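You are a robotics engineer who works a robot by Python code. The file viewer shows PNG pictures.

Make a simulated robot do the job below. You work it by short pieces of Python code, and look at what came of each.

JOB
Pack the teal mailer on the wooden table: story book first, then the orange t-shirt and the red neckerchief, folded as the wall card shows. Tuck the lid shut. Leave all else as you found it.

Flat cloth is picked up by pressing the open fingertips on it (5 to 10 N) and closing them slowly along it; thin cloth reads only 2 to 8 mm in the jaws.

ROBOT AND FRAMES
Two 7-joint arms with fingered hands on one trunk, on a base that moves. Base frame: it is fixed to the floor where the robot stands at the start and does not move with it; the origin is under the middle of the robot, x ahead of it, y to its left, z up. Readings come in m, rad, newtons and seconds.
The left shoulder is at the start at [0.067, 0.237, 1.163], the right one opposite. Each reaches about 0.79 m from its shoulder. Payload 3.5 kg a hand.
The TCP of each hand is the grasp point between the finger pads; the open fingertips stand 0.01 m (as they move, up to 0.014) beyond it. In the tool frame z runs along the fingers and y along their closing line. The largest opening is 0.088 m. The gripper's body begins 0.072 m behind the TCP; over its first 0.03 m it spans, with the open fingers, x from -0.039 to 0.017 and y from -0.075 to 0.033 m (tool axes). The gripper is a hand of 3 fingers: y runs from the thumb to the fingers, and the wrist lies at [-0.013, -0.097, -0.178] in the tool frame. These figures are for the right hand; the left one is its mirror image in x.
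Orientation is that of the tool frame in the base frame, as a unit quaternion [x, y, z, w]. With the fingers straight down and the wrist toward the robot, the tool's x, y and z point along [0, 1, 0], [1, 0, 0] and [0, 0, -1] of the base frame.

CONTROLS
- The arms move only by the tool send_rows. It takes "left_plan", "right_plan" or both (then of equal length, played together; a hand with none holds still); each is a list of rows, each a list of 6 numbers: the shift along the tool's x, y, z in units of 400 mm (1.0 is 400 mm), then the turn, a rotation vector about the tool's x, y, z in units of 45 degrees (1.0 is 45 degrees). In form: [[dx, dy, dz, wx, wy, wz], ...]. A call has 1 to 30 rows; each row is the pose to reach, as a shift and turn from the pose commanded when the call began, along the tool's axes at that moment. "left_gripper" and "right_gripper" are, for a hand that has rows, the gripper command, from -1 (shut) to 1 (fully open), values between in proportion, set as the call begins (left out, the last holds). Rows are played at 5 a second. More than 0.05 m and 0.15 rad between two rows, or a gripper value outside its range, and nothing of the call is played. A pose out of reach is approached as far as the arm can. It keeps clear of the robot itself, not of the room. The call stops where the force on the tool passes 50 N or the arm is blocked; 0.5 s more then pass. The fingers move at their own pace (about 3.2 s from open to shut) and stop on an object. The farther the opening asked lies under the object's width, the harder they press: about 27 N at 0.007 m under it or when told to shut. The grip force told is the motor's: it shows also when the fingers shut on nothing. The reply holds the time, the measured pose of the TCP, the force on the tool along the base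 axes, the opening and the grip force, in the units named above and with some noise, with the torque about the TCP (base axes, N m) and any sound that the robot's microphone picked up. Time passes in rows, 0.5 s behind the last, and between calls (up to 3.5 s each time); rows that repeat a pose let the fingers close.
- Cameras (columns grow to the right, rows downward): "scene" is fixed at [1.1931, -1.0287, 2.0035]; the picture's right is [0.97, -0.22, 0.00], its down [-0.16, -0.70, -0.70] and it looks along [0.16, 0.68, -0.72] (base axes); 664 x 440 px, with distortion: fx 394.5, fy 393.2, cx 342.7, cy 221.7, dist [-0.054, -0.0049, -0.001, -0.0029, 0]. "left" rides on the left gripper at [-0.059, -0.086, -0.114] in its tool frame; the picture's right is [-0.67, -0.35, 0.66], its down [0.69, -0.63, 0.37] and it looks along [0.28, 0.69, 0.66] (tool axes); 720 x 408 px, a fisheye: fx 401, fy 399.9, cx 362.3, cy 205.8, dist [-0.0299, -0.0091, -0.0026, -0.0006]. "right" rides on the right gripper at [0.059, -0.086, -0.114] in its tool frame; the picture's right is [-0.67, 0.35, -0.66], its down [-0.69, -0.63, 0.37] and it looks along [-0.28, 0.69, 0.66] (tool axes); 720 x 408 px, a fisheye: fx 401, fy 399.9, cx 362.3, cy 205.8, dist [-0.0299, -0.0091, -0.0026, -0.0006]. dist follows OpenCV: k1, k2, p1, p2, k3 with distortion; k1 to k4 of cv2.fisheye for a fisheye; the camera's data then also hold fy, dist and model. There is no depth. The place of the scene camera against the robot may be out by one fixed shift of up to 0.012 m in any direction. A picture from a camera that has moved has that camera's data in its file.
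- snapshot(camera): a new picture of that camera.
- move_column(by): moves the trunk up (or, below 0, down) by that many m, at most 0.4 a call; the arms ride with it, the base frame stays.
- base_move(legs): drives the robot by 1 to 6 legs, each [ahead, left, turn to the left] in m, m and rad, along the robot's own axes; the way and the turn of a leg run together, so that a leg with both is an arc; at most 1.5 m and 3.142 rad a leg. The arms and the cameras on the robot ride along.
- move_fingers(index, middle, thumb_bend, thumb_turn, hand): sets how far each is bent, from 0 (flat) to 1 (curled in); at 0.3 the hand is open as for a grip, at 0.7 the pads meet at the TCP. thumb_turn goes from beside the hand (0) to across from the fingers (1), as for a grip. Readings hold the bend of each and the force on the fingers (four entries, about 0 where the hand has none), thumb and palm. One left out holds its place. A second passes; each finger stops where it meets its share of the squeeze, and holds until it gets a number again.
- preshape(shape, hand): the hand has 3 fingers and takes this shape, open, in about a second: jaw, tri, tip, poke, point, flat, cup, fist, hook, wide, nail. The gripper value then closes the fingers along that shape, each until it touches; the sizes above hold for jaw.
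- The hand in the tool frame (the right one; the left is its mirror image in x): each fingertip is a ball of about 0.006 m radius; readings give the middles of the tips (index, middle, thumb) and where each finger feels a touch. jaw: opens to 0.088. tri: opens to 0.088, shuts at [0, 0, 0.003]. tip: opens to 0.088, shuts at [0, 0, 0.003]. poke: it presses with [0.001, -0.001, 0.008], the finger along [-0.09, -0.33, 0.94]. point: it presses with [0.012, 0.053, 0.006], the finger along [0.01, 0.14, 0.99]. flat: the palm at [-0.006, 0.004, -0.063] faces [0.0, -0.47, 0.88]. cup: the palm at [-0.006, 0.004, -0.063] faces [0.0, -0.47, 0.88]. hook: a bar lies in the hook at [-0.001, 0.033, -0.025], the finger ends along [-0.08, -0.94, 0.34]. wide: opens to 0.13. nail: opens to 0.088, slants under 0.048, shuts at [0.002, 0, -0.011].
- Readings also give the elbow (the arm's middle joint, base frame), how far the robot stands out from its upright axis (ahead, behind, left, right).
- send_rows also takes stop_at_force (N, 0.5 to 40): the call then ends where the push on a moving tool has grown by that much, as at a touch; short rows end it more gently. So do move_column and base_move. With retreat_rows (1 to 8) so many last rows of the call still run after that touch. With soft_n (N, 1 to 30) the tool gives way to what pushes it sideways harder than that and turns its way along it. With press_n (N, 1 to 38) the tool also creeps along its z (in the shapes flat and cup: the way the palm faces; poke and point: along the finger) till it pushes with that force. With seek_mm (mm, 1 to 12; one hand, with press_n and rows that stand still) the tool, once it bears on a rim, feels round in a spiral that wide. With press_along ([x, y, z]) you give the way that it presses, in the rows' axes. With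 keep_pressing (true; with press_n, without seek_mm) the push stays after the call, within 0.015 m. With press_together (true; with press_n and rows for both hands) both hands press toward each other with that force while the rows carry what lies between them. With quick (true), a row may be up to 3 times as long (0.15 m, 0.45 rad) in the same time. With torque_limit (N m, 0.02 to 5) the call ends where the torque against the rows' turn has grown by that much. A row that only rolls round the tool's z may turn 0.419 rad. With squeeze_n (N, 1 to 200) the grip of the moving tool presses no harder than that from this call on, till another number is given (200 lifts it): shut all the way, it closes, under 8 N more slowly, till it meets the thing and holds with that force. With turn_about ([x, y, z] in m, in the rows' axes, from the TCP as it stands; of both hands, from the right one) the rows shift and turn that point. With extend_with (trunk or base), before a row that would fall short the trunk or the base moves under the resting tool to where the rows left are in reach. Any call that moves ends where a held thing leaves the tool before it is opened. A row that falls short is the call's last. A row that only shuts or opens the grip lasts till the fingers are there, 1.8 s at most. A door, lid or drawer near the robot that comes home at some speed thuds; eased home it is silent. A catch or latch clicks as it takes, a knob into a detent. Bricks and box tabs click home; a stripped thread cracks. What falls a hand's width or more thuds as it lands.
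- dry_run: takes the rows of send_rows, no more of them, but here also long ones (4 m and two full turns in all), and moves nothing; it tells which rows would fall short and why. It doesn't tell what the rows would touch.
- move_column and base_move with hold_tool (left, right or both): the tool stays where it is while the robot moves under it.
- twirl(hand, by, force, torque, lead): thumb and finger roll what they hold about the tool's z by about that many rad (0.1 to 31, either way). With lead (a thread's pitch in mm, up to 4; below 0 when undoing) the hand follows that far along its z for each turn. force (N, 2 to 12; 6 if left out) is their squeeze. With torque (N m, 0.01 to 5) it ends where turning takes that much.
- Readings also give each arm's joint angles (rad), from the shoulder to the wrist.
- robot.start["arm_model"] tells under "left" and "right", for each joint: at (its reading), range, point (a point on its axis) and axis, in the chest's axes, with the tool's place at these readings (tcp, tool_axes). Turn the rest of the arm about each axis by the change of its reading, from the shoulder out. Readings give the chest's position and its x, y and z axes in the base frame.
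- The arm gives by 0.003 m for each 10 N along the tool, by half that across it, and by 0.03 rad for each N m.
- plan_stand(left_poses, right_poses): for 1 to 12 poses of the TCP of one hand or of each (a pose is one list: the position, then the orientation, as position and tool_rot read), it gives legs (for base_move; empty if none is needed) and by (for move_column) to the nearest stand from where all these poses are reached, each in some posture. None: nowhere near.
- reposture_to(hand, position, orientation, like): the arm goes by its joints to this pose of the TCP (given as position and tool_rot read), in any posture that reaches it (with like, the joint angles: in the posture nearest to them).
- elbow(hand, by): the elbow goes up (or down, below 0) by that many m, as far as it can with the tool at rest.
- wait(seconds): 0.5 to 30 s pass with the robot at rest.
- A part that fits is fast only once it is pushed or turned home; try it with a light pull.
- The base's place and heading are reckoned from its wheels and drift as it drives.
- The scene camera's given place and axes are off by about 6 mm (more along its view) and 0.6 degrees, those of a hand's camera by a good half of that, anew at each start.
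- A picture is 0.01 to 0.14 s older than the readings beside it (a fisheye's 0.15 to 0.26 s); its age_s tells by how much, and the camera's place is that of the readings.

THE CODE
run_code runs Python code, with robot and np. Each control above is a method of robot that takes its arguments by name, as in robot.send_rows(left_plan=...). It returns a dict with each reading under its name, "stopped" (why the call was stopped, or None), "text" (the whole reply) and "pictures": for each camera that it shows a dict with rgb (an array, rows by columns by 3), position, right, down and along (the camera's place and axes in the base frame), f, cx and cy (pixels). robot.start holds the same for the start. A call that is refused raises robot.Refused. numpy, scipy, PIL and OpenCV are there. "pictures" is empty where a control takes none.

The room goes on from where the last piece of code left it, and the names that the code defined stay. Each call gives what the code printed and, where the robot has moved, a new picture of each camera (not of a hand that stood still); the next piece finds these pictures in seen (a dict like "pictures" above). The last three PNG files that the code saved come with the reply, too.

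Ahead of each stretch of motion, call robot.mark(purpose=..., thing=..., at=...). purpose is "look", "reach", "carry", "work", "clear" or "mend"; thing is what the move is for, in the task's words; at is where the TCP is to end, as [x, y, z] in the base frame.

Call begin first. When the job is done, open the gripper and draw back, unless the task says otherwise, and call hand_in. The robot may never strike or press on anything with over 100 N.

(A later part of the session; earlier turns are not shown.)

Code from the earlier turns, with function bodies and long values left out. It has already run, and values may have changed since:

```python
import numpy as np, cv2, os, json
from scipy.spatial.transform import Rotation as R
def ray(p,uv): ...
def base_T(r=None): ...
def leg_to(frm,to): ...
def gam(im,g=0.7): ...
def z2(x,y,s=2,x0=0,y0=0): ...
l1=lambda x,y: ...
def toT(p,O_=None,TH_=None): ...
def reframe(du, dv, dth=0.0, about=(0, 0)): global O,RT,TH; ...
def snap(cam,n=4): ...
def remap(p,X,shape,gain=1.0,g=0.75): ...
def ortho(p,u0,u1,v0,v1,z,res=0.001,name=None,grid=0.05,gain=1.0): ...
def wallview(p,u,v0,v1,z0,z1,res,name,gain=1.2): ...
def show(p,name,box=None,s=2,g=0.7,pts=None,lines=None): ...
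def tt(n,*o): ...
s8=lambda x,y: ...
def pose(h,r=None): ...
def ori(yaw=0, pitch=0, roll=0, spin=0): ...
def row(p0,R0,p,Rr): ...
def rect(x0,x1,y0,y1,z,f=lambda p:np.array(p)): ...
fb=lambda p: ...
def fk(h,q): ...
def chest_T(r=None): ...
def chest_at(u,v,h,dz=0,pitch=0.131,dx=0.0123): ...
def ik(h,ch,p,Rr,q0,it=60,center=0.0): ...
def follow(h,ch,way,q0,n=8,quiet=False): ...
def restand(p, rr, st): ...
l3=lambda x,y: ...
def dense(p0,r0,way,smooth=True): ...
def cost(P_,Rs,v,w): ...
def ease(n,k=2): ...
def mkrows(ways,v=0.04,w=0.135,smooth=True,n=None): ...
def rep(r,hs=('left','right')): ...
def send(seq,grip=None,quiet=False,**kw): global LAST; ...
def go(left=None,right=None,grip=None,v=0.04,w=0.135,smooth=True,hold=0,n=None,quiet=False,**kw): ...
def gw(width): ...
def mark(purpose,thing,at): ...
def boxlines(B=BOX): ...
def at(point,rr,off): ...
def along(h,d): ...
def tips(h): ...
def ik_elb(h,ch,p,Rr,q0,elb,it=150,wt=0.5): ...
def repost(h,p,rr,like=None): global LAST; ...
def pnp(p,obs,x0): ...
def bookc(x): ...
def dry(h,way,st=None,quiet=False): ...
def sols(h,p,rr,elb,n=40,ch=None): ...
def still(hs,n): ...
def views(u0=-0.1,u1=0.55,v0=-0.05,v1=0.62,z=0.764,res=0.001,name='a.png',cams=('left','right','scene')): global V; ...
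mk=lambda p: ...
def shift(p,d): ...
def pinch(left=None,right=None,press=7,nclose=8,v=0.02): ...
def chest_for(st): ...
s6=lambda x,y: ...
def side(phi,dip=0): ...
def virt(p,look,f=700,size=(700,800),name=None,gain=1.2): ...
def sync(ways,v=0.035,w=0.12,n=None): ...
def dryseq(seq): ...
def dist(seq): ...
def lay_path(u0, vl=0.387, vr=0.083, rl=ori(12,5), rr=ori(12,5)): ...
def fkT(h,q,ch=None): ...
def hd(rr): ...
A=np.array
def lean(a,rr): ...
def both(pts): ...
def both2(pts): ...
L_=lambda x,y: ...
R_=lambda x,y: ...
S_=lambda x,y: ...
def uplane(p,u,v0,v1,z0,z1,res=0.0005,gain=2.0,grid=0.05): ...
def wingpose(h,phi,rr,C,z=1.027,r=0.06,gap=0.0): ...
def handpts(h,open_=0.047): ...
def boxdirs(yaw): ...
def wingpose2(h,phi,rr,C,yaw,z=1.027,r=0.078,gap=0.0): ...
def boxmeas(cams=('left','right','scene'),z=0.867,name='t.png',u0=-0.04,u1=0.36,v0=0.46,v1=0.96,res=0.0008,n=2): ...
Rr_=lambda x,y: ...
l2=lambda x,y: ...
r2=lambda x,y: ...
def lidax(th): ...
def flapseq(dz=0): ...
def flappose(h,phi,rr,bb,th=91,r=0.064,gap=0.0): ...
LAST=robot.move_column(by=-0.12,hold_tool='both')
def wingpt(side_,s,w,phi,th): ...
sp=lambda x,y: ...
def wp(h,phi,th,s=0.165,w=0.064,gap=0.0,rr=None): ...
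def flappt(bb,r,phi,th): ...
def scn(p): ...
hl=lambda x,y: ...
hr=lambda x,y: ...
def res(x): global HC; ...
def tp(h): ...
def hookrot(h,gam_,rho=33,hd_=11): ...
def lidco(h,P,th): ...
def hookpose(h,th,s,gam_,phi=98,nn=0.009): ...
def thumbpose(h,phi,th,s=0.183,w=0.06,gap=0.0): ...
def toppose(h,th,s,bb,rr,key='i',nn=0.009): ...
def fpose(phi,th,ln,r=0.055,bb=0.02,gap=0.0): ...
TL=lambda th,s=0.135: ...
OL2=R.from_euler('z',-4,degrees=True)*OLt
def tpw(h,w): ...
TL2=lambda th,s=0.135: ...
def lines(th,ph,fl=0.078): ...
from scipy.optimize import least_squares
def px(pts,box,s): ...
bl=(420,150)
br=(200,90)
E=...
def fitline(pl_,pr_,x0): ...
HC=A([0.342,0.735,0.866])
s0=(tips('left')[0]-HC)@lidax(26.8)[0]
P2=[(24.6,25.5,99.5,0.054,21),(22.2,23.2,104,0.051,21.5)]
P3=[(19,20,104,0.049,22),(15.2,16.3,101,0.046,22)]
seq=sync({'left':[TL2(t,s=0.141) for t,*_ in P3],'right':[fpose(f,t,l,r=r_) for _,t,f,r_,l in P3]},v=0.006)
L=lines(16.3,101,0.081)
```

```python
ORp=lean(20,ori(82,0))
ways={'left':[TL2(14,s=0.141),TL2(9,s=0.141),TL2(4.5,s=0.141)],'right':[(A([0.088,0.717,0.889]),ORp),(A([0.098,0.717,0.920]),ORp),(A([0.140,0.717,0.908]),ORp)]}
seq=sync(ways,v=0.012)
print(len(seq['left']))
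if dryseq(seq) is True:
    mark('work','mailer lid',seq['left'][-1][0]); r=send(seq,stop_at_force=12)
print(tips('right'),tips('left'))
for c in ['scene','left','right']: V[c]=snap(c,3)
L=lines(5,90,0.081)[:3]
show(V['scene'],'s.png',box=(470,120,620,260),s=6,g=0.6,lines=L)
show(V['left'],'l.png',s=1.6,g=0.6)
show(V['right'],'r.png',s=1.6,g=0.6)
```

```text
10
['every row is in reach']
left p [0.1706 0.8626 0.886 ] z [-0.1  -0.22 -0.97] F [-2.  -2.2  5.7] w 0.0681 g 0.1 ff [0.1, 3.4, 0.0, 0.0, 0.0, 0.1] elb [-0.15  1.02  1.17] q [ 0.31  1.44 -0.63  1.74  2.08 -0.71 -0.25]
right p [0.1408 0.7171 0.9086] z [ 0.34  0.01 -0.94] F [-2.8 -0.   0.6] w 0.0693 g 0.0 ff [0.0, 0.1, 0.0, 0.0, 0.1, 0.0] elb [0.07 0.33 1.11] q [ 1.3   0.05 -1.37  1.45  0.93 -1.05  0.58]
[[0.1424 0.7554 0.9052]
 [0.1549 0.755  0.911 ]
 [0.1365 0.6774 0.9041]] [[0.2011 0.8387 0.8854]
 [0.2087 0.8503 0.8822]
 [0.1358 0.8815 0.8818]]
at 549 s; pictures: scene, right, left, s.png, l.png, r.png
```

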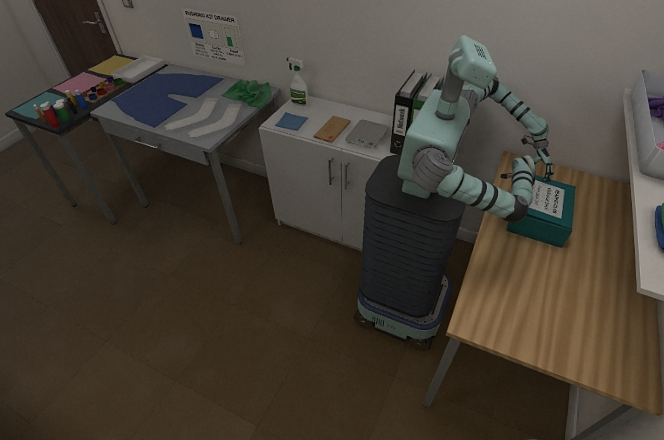

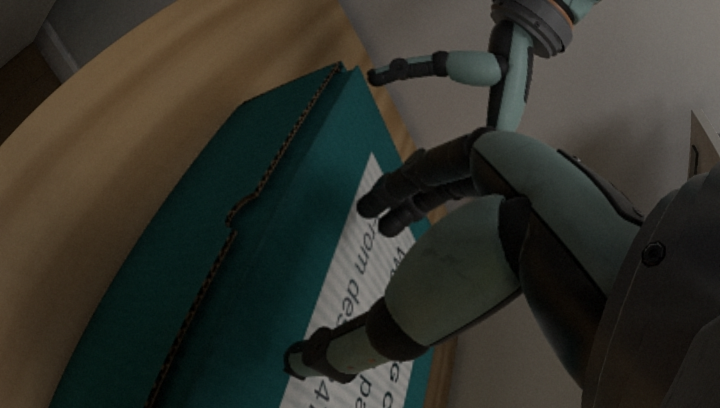

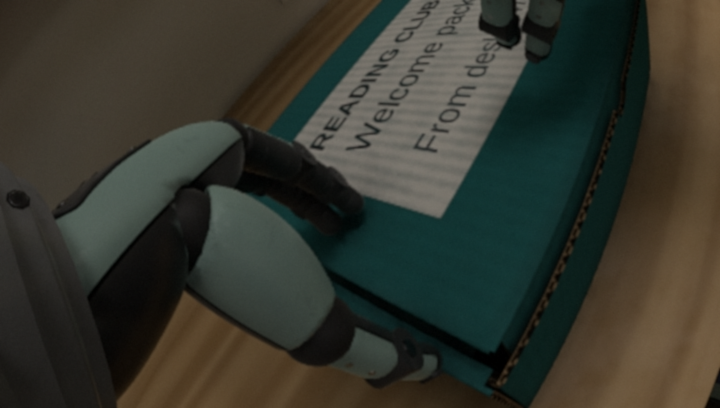

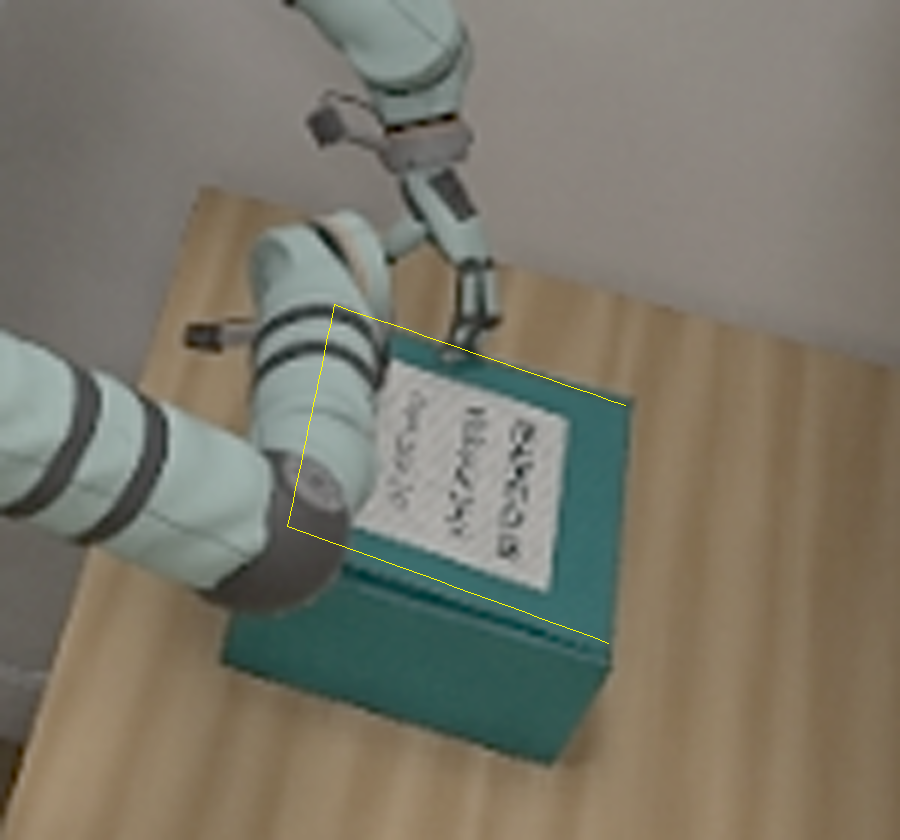

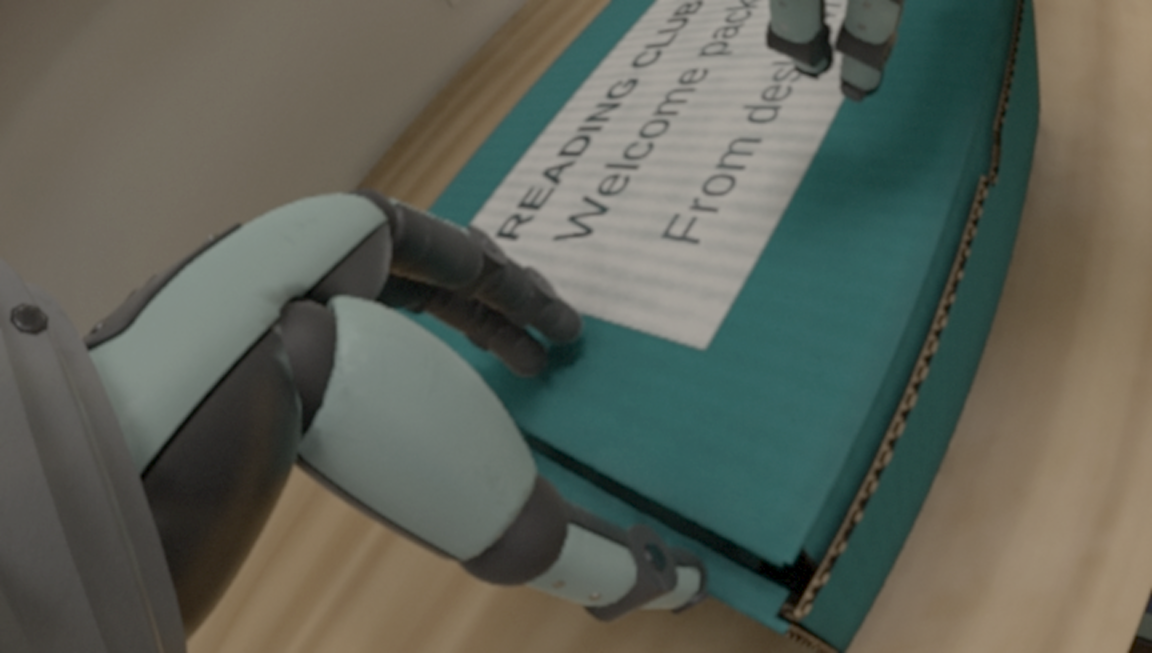

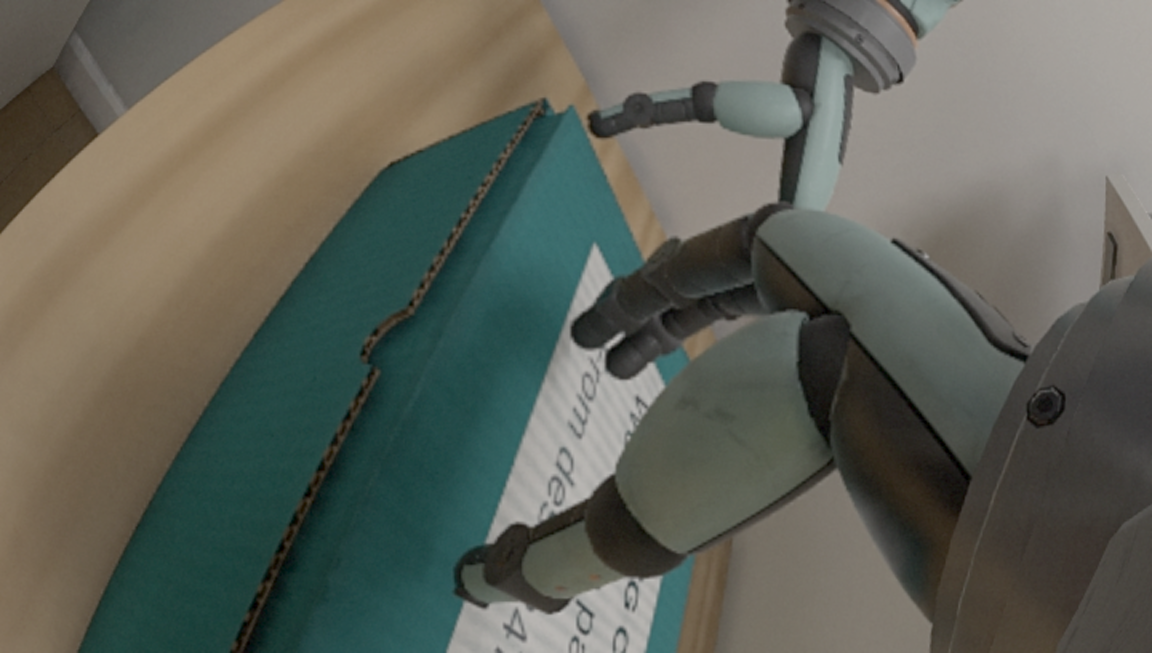

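```python
pl=pose('left')[0]
ways={'left':[(pl+A([-0.0005,0,-0.002]),OL2),(pl+A([-0.001,0,-0.011]),OL2)],'right':[(A([0.143,0.717,0.892]),ORp),(A([0.143,0.717,0.875]),ORp)]}
seq=sync(ways,v=0.004)
print(len(seq['left']))
if dryseq(seq) is True:
    mark('work','mailer lid',seq['right'][-1][0]); r=send(seq,stop_at_force=8)
print(tips('right'),tips('left'))
for c in ['scene','left','right']: V[c]=snap(c,3)
show(V['scene'],'s.png',box=(470,120,620,260),s=6,g=0.6)
show(V['left'],'l.png',s=1.6,g=0.6)
show(V['right'],'r.png',s=1.6,g=0.6)
```

```text
11
['every row is in reach']
left p [0.169  0.8628 0.875 ] z [-0.1  -0.21 -0.97] F [-1.2 -2.7  4.8] w 0.0687 g 0.1 ff [0.0, 2.6, 0.0, 0.1, 0.1, 0.0] elb [-0.15  1.02  1.16] q [ 0.31  1.42 -0.64  1.73  2.06 -0.7  -0.26]
right p [0.143  0.7172 0.8744] z [ 0.34 -0.   -0.94] F [-0.7 -0.8  2.7] w 0.0693 g 0.0 ff [0.1, 0.1, 0.0, 0.1, 0.0, 0.1] elb [0.06 0.34 1.09] q [ 1.25  0.02 -1.41  1.37  0.86 -0.98  0.56]
[[0.1448 0.7554 0.8707]
 [0.1574 0.7549 0.8766]
 [0.1384 0.6775 0.8701]] [[0.1995 0.8388 0.8742]
 [0.2065 0.8509 0.8693]
 [0.1343 0.8818 0.871 ]]
at 552 s; pictures: scene, right, left, s.png, l.png, r.png
```

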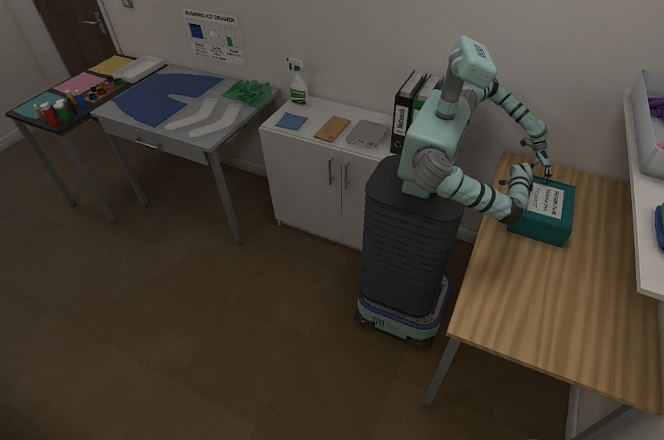

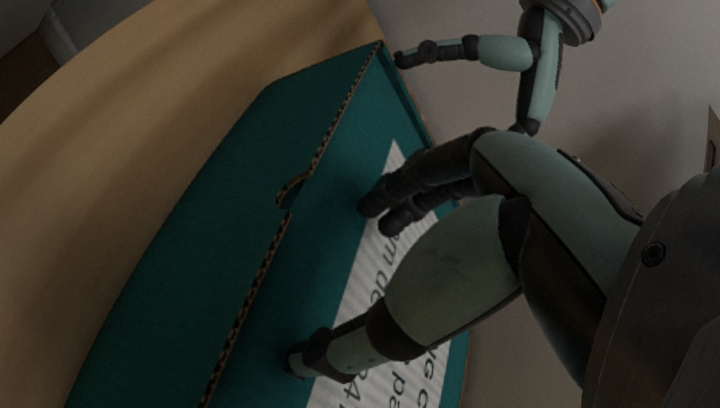

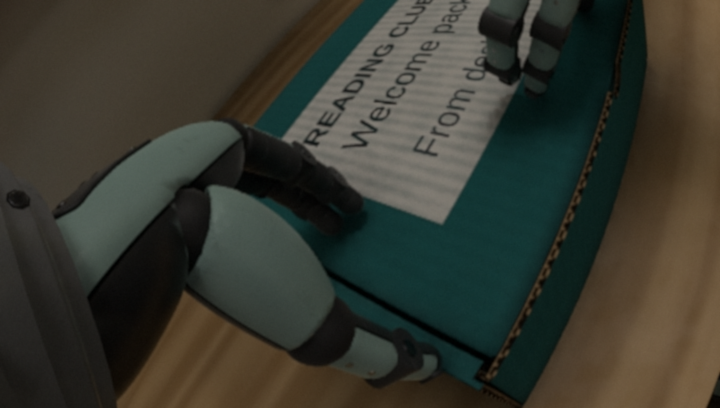

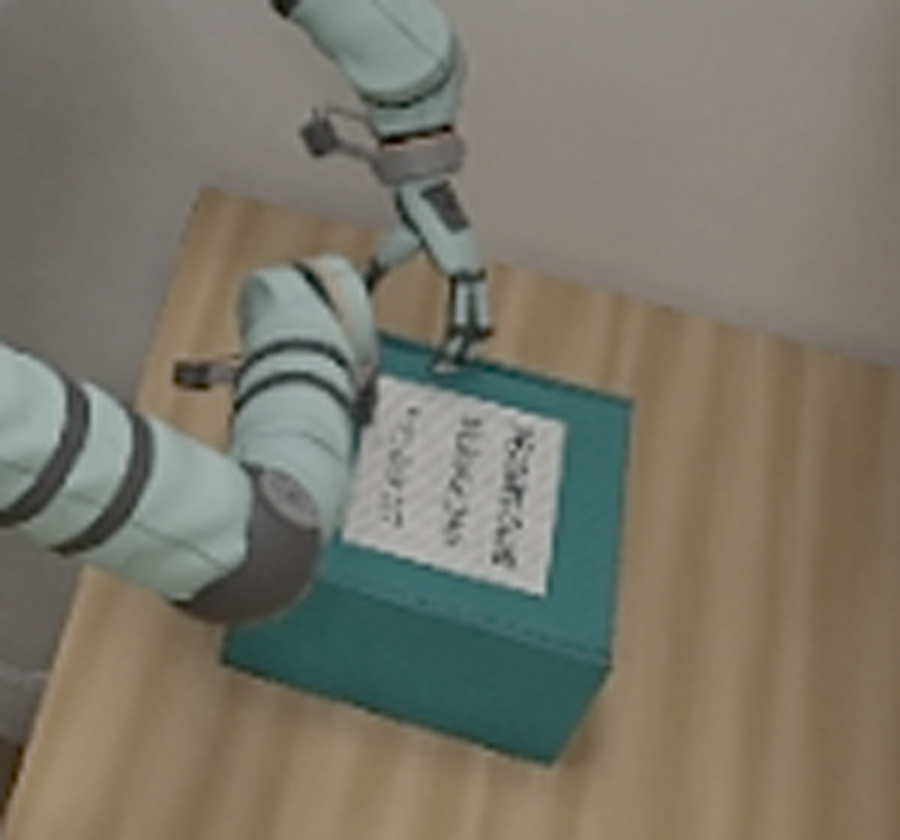

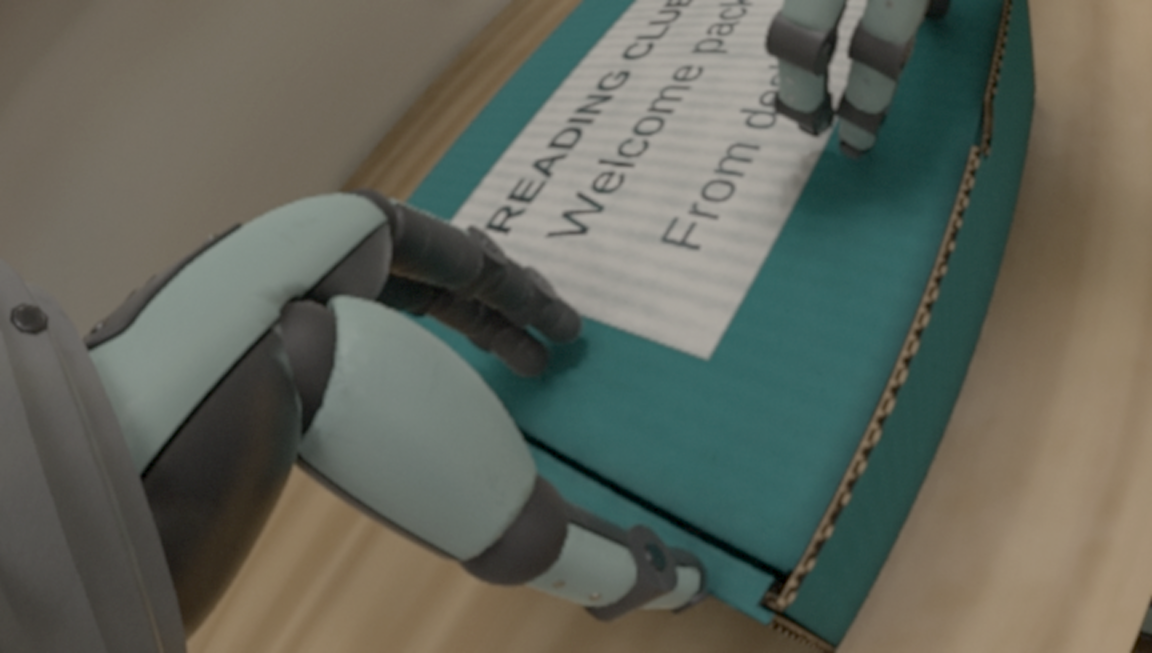

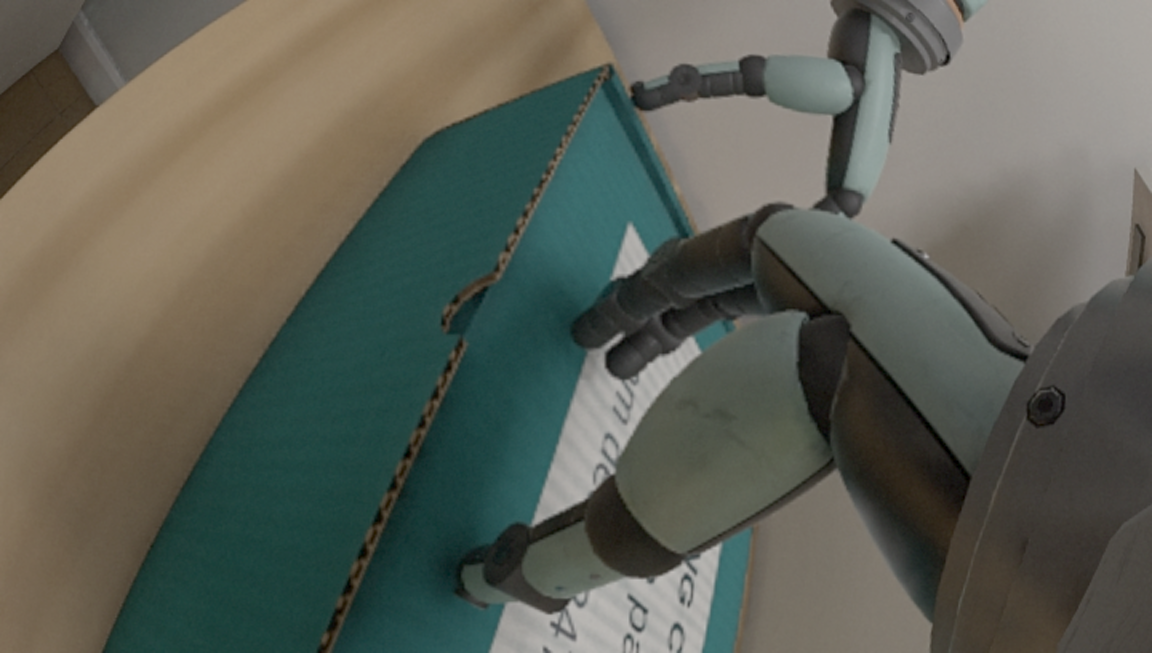

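```python
def tri2(ul,ur):
    a=ray(V['left'],[ul])[0]; b=ray(V['right'],[ur])[0]; ca=V['left']['position']; cb=V['right']['position']
    t=np.linalg.lstsq(np.c_[a,-b],cb-ca,rcond=None)[0]; P=ca+t[0]*a; Q=cb+t[1]*b; return ((P+Q)/2).round(4),np.linalg.norm(P-Q).round(4)
f=lambda x,y:((x+0.5)/1.6-0.5,(y+0.5)/1.6-0.5)
print('label corner',tri2(f(710,359),f(631,222)))
print('notch left',tri2(f(978,149),f(497,277)))
print('wall corner',tri2(f(776,606),f(608,68)))
a=px([(785,590),(850,475),(905,360),(945,250),(975,160)],(0,0),1.6); b=px([(603,80),(560,160),(510,250),(455,360),(400,480),(330,635)],(0,0),1.6)
print(fitline(a,b,[0.115,0.865,0]))
show(V['left'],'l.png',box=(380,200,620,408),s=4,g=0.5)
show(V['right'],'r.png',box=(240,20,480,240),s=4,g=0.5)
```

```text
label corner (array([0.1615, 0.8298, 0.8616]), np.float64(0.0026))
notch left (array([0.112 , 0.7439, 0.8655]), np.float64(0.0013))
wall corner (array([0.1149, 0.8771, 0.8618]), np.float64(0.0013))
(array([ 0.1139,  0.8622, -0.0086]), np.float64(0.0005083702023110365))
at 552 s; pictures: l.png, r.png
```

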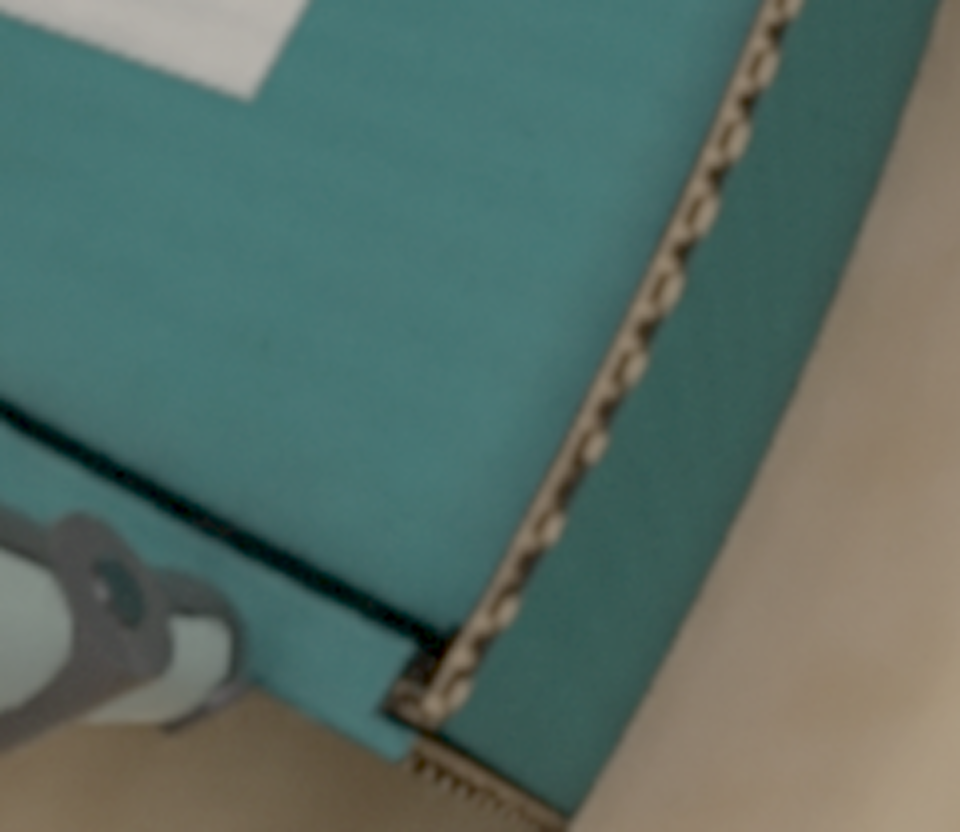

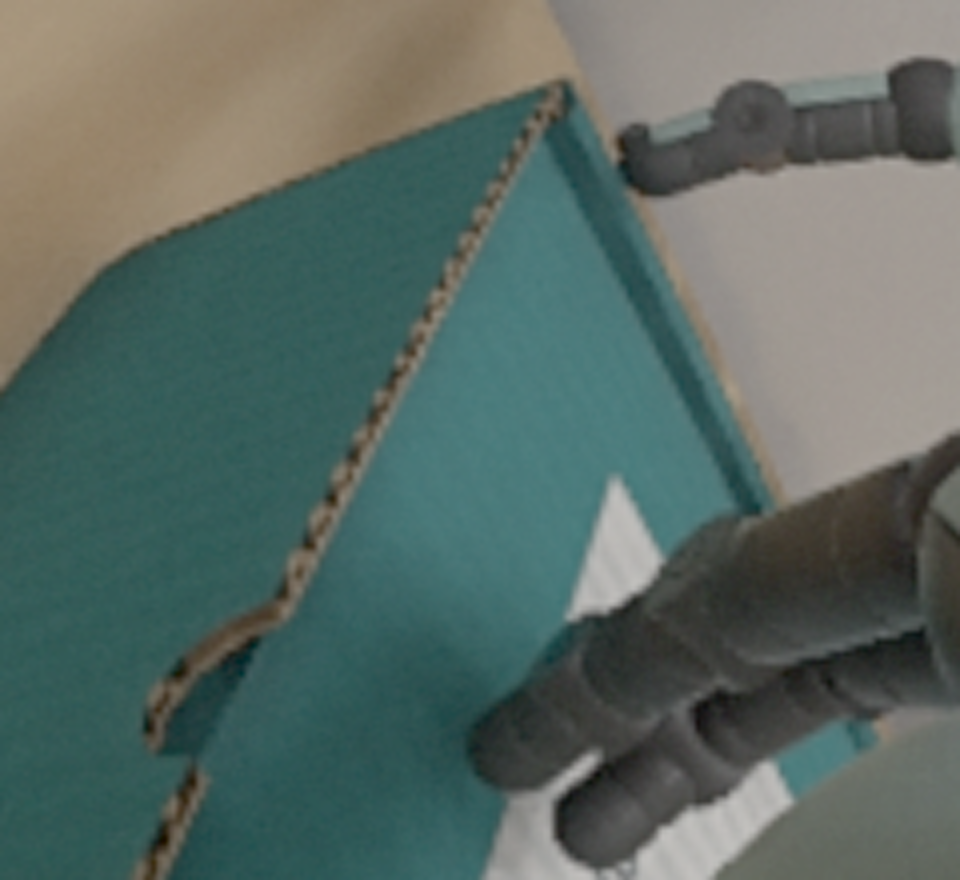

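```python
ORh=lean(11,ori(87,0))
pr,rr=pose('right'); off=rr.inv().apply(tips('right')-pr)
print('tips at k1',(A([0.130,0.729,0.8705])+ORh.apply(off)).round(4))
pl=pose('left')[0]
ways={'left':[(pl+A([0,0,0.008]),OL2),(pl+A([0,0.002,0.025]),OL2),(pl+A([-0.005,0.02,0.10]),OL2)],
      'right':[(A([0.131,0.729,0.8705]),ORh),(A([0.119,0.729,0.8702]),ORh),(A([0.066,0.717,0.8702]),ORh)]}
seq=sync(ways,v=0.009)
print(len(seq['left']),dryseq(seq))
follow('left',chest_T(),ways['left'],LAST['left_joint angles']); follow('right',chest_T(),ways['right'],LAST['right_joint angles'])
```

```text
tips at k1 [[0.1278 0.7671 0.866 ]
 [0.1411 0.7679 0.8698]
 [0.1284 0.689  0.8676]]
['every row is in reach']
15 True
[0.169 0.863 0.883] q [ 0.31  1.43 -0.64  1.73  2.07 -0.7  -0.25] err 0.000 elb [-0.15  1.02  1.16] wr [0.11 0.96 1.05]
[0.169 0.865 0.9  ] q [ 0.32  1.47 -0.62  1.76  2.1  -0.72 -0.24] err 0.000 elb [-0.15  1.03  1.17] wr [0.11 0.96 1.07]
[0.164 0.883 0.975] q [ 0.28  1.66 -0.5   1.82  2.32 -0.8  -0.25] err 0.000 elb [-0.17  1.03  1.23] wr [0.1  0.98 1.14]
[0.131 0.729 0.87 ] q [ 1.31 -0.02 -1.41  1.22  1.2  -0.87  0.27] err 0.000 elb [0.06 0.35 1.1 ] wr [0.1  0.63 1.05]
[0.119 0.729 0.87 ] q [ 1.3  -0.02 -1.42  1.27  1.17 -0.9   0.33] err 0.000 elb [0.06 0.35 1.1 ] wr [0.09 0.63 1.05]
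[0.066 0.717 0.87 ] q [ 1.24  0.02 -1.45  1.49  1.02 -1.02  0.58] err 0.000 elb [0.06 0.34 1.09] wr [0.04 0.62 1.05]
at 552 s; pictures: scene
```

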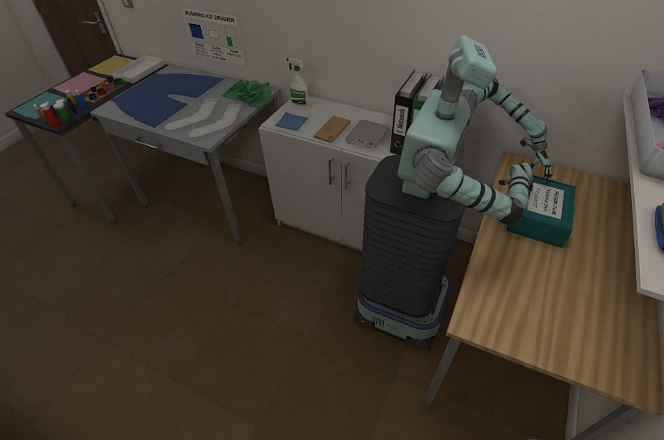

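```python
ORh=R.from_euler('x',1.2,degrees=True)*lean(11,ori(87,0))
print('tips at k1',(A([0.130,0.729,0.8698])+ORh.apply(off)).round(4))
ways={'left':[(pl+A([0,0,0.008]),OL2),(pl+A([0,0.002,0.025]),OL2),(pl+A([-0.005,0.02,0.10]),OL2)],
      'right':[(A([0.131,0.729,0.8702]),ORh),(A([0.119,0.729,0.8696]),ORh),(A([0.066,0.717,0.8696]),ORh)]}
seq=sync(ways,v=0.009)
if dryseq(seq) is True:
    mark('carry','teal mailer',seq['right'][-1][0]); r=send(seq)
print(tips('right'),tips('left'))
for c in ['scene','left','right']: V[c]=snap(c,3)
show(V['scene'],'s.png',box=(470,120,620,260),s=6,g=0.6)
show(V['left'],'l.png',s=1.6,g=0.6)
show(V['right'],'r.png',s=1.6,g=0.6)
```

```text
tips at k1 [[0.1278 0.7672 0.8661]
 [0.1411 0.7679 0.8699]
 [0.1284 0.689  0.8661]]
['every row is in reach']
left p [0.1649 0.883  0.9734] z [-0.09 -0.21 -0.97] F [-0.4  1.   0.7] w 0.0681 g 0.1 ff [0.0, 0.1, 0.0, 0.1, 0.0, 0.1] elb [-0.17  1.03  1.24] q [ 0.26  1.67 -0.48  1.83  2.31 -0.78 -0.25]
right p [0.067  0.7173 0.87  ] z [ 0.2   0.02 -0.98] F [3.7 2.8 2.8] w 0.0645 g 0.0 ff [0.6, 0.0, 0.0, 0.0, 2.2, 0.0] elb [0.06 0.33 1.08] q [ 1.22  0.03 -1.44  1.52  0.98 -1.02  0.59]
[[0.0644 0.755  0.8673]
 [0.0781 0.7562 0.8702]
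 [0.0654 0.6776 0.8667]] [[0.1956 0.8593 0.9727]
 [0.2034 0.8716 0.9691]
 [0.13   0.9018 0.9693]]
at 555 s; pictures: scene, right, left, s.png, l.png, r.png
```

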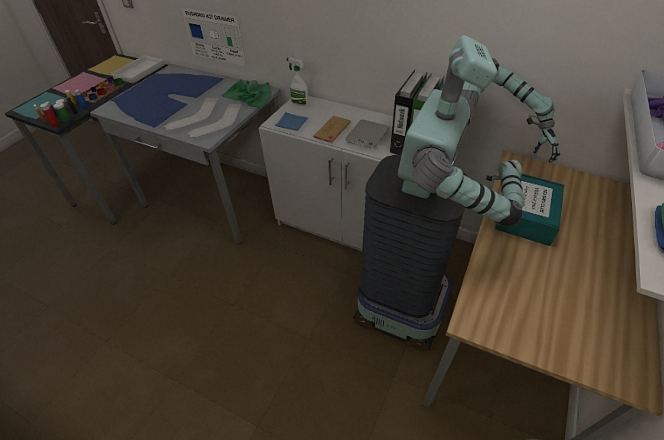

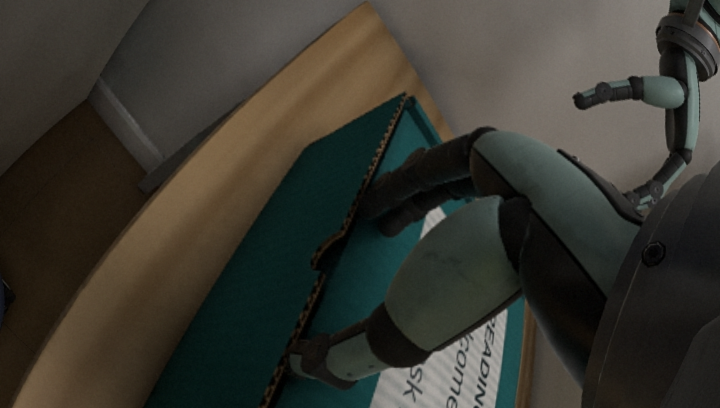

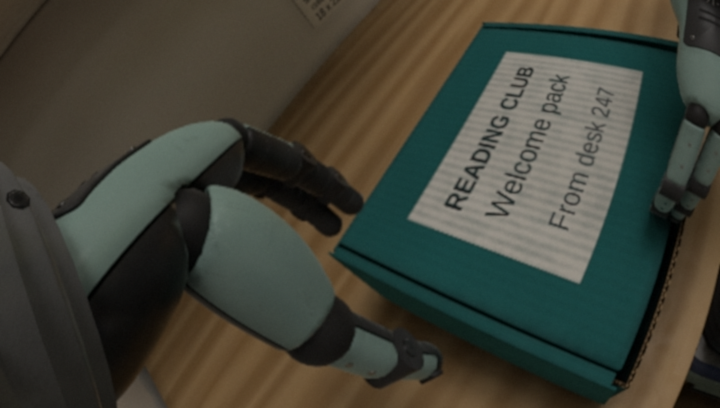

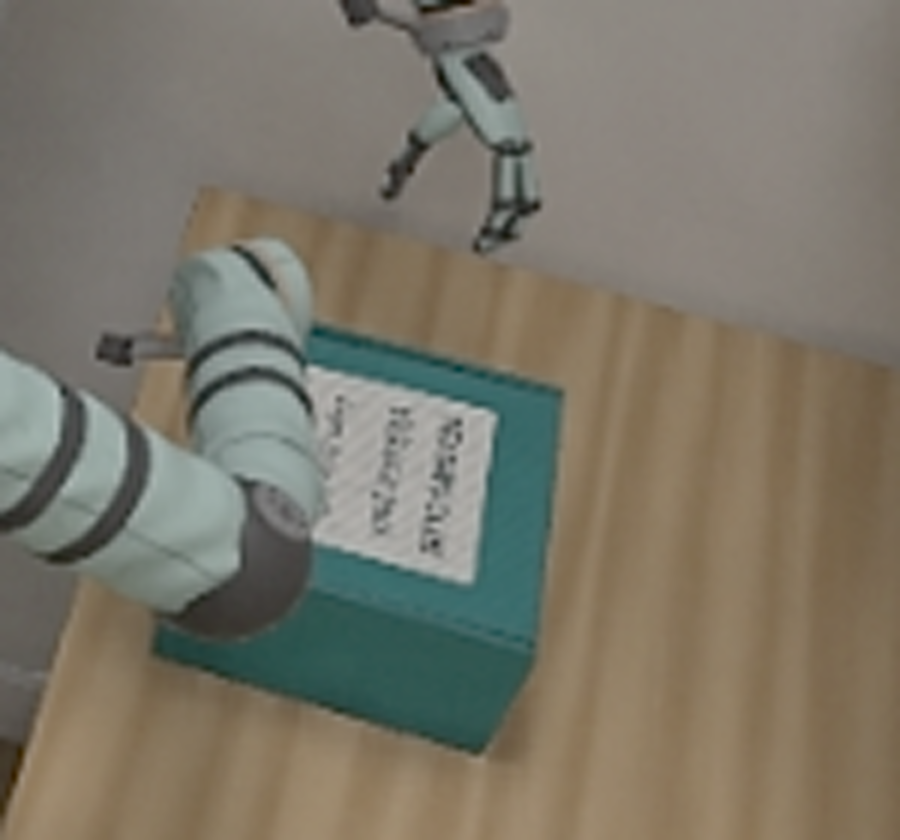

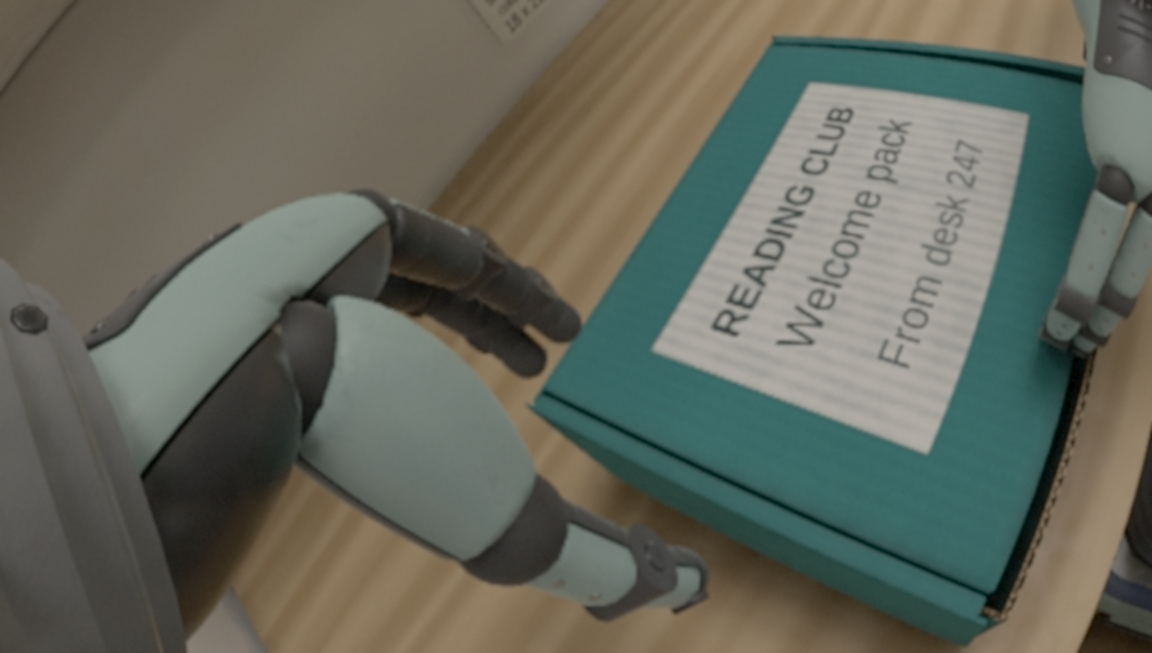

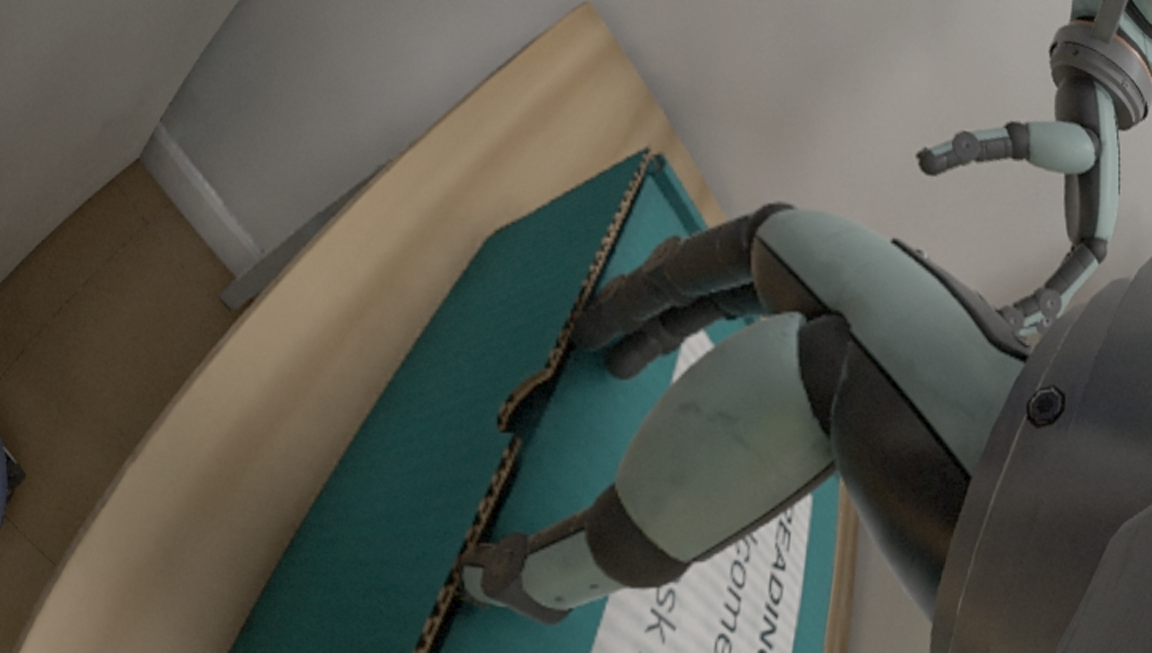

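```python
way=[(A([0.071,0.717,0.873]),ORh),(A([0.073,0.716,0.89]),ORh),(A([0.075,0.712,0.925]),ORh)]
seq=sync({'right':way},v=0.012)
if dryseq(seq) is True:
    mark('clear','teal mailer',way[-1][0]); r=send(seq)
for c in ['scene','left','right']: V[c]=snap(c,4)
show(V['scene'],'s.png',box=(470,120,620,260),s=6,g=0.6)
show(V['left'],'l.png',box=(320,0,720,408),s=2.6,g=0.6)
show(V['right'],'r.png',s=1.6,g=0.6)
```

```text
['every row is in reach']
right p [0.0753 0.7112 0.9252] z [ 0.19  0.02 -0.98] F [ 0.2  0.3 -1.1] w 0.066 g 0.0 ff [0.0, 0.1, 0.0, 0.0, 0.0, 0.0] elb [0.08 0.32 1.12] q [ 1.34  0.09 -1.38  1.62  1.13 -1.11  0.63]
at 557 s; pictures: scene, right, s.png, l.png, r.png
```

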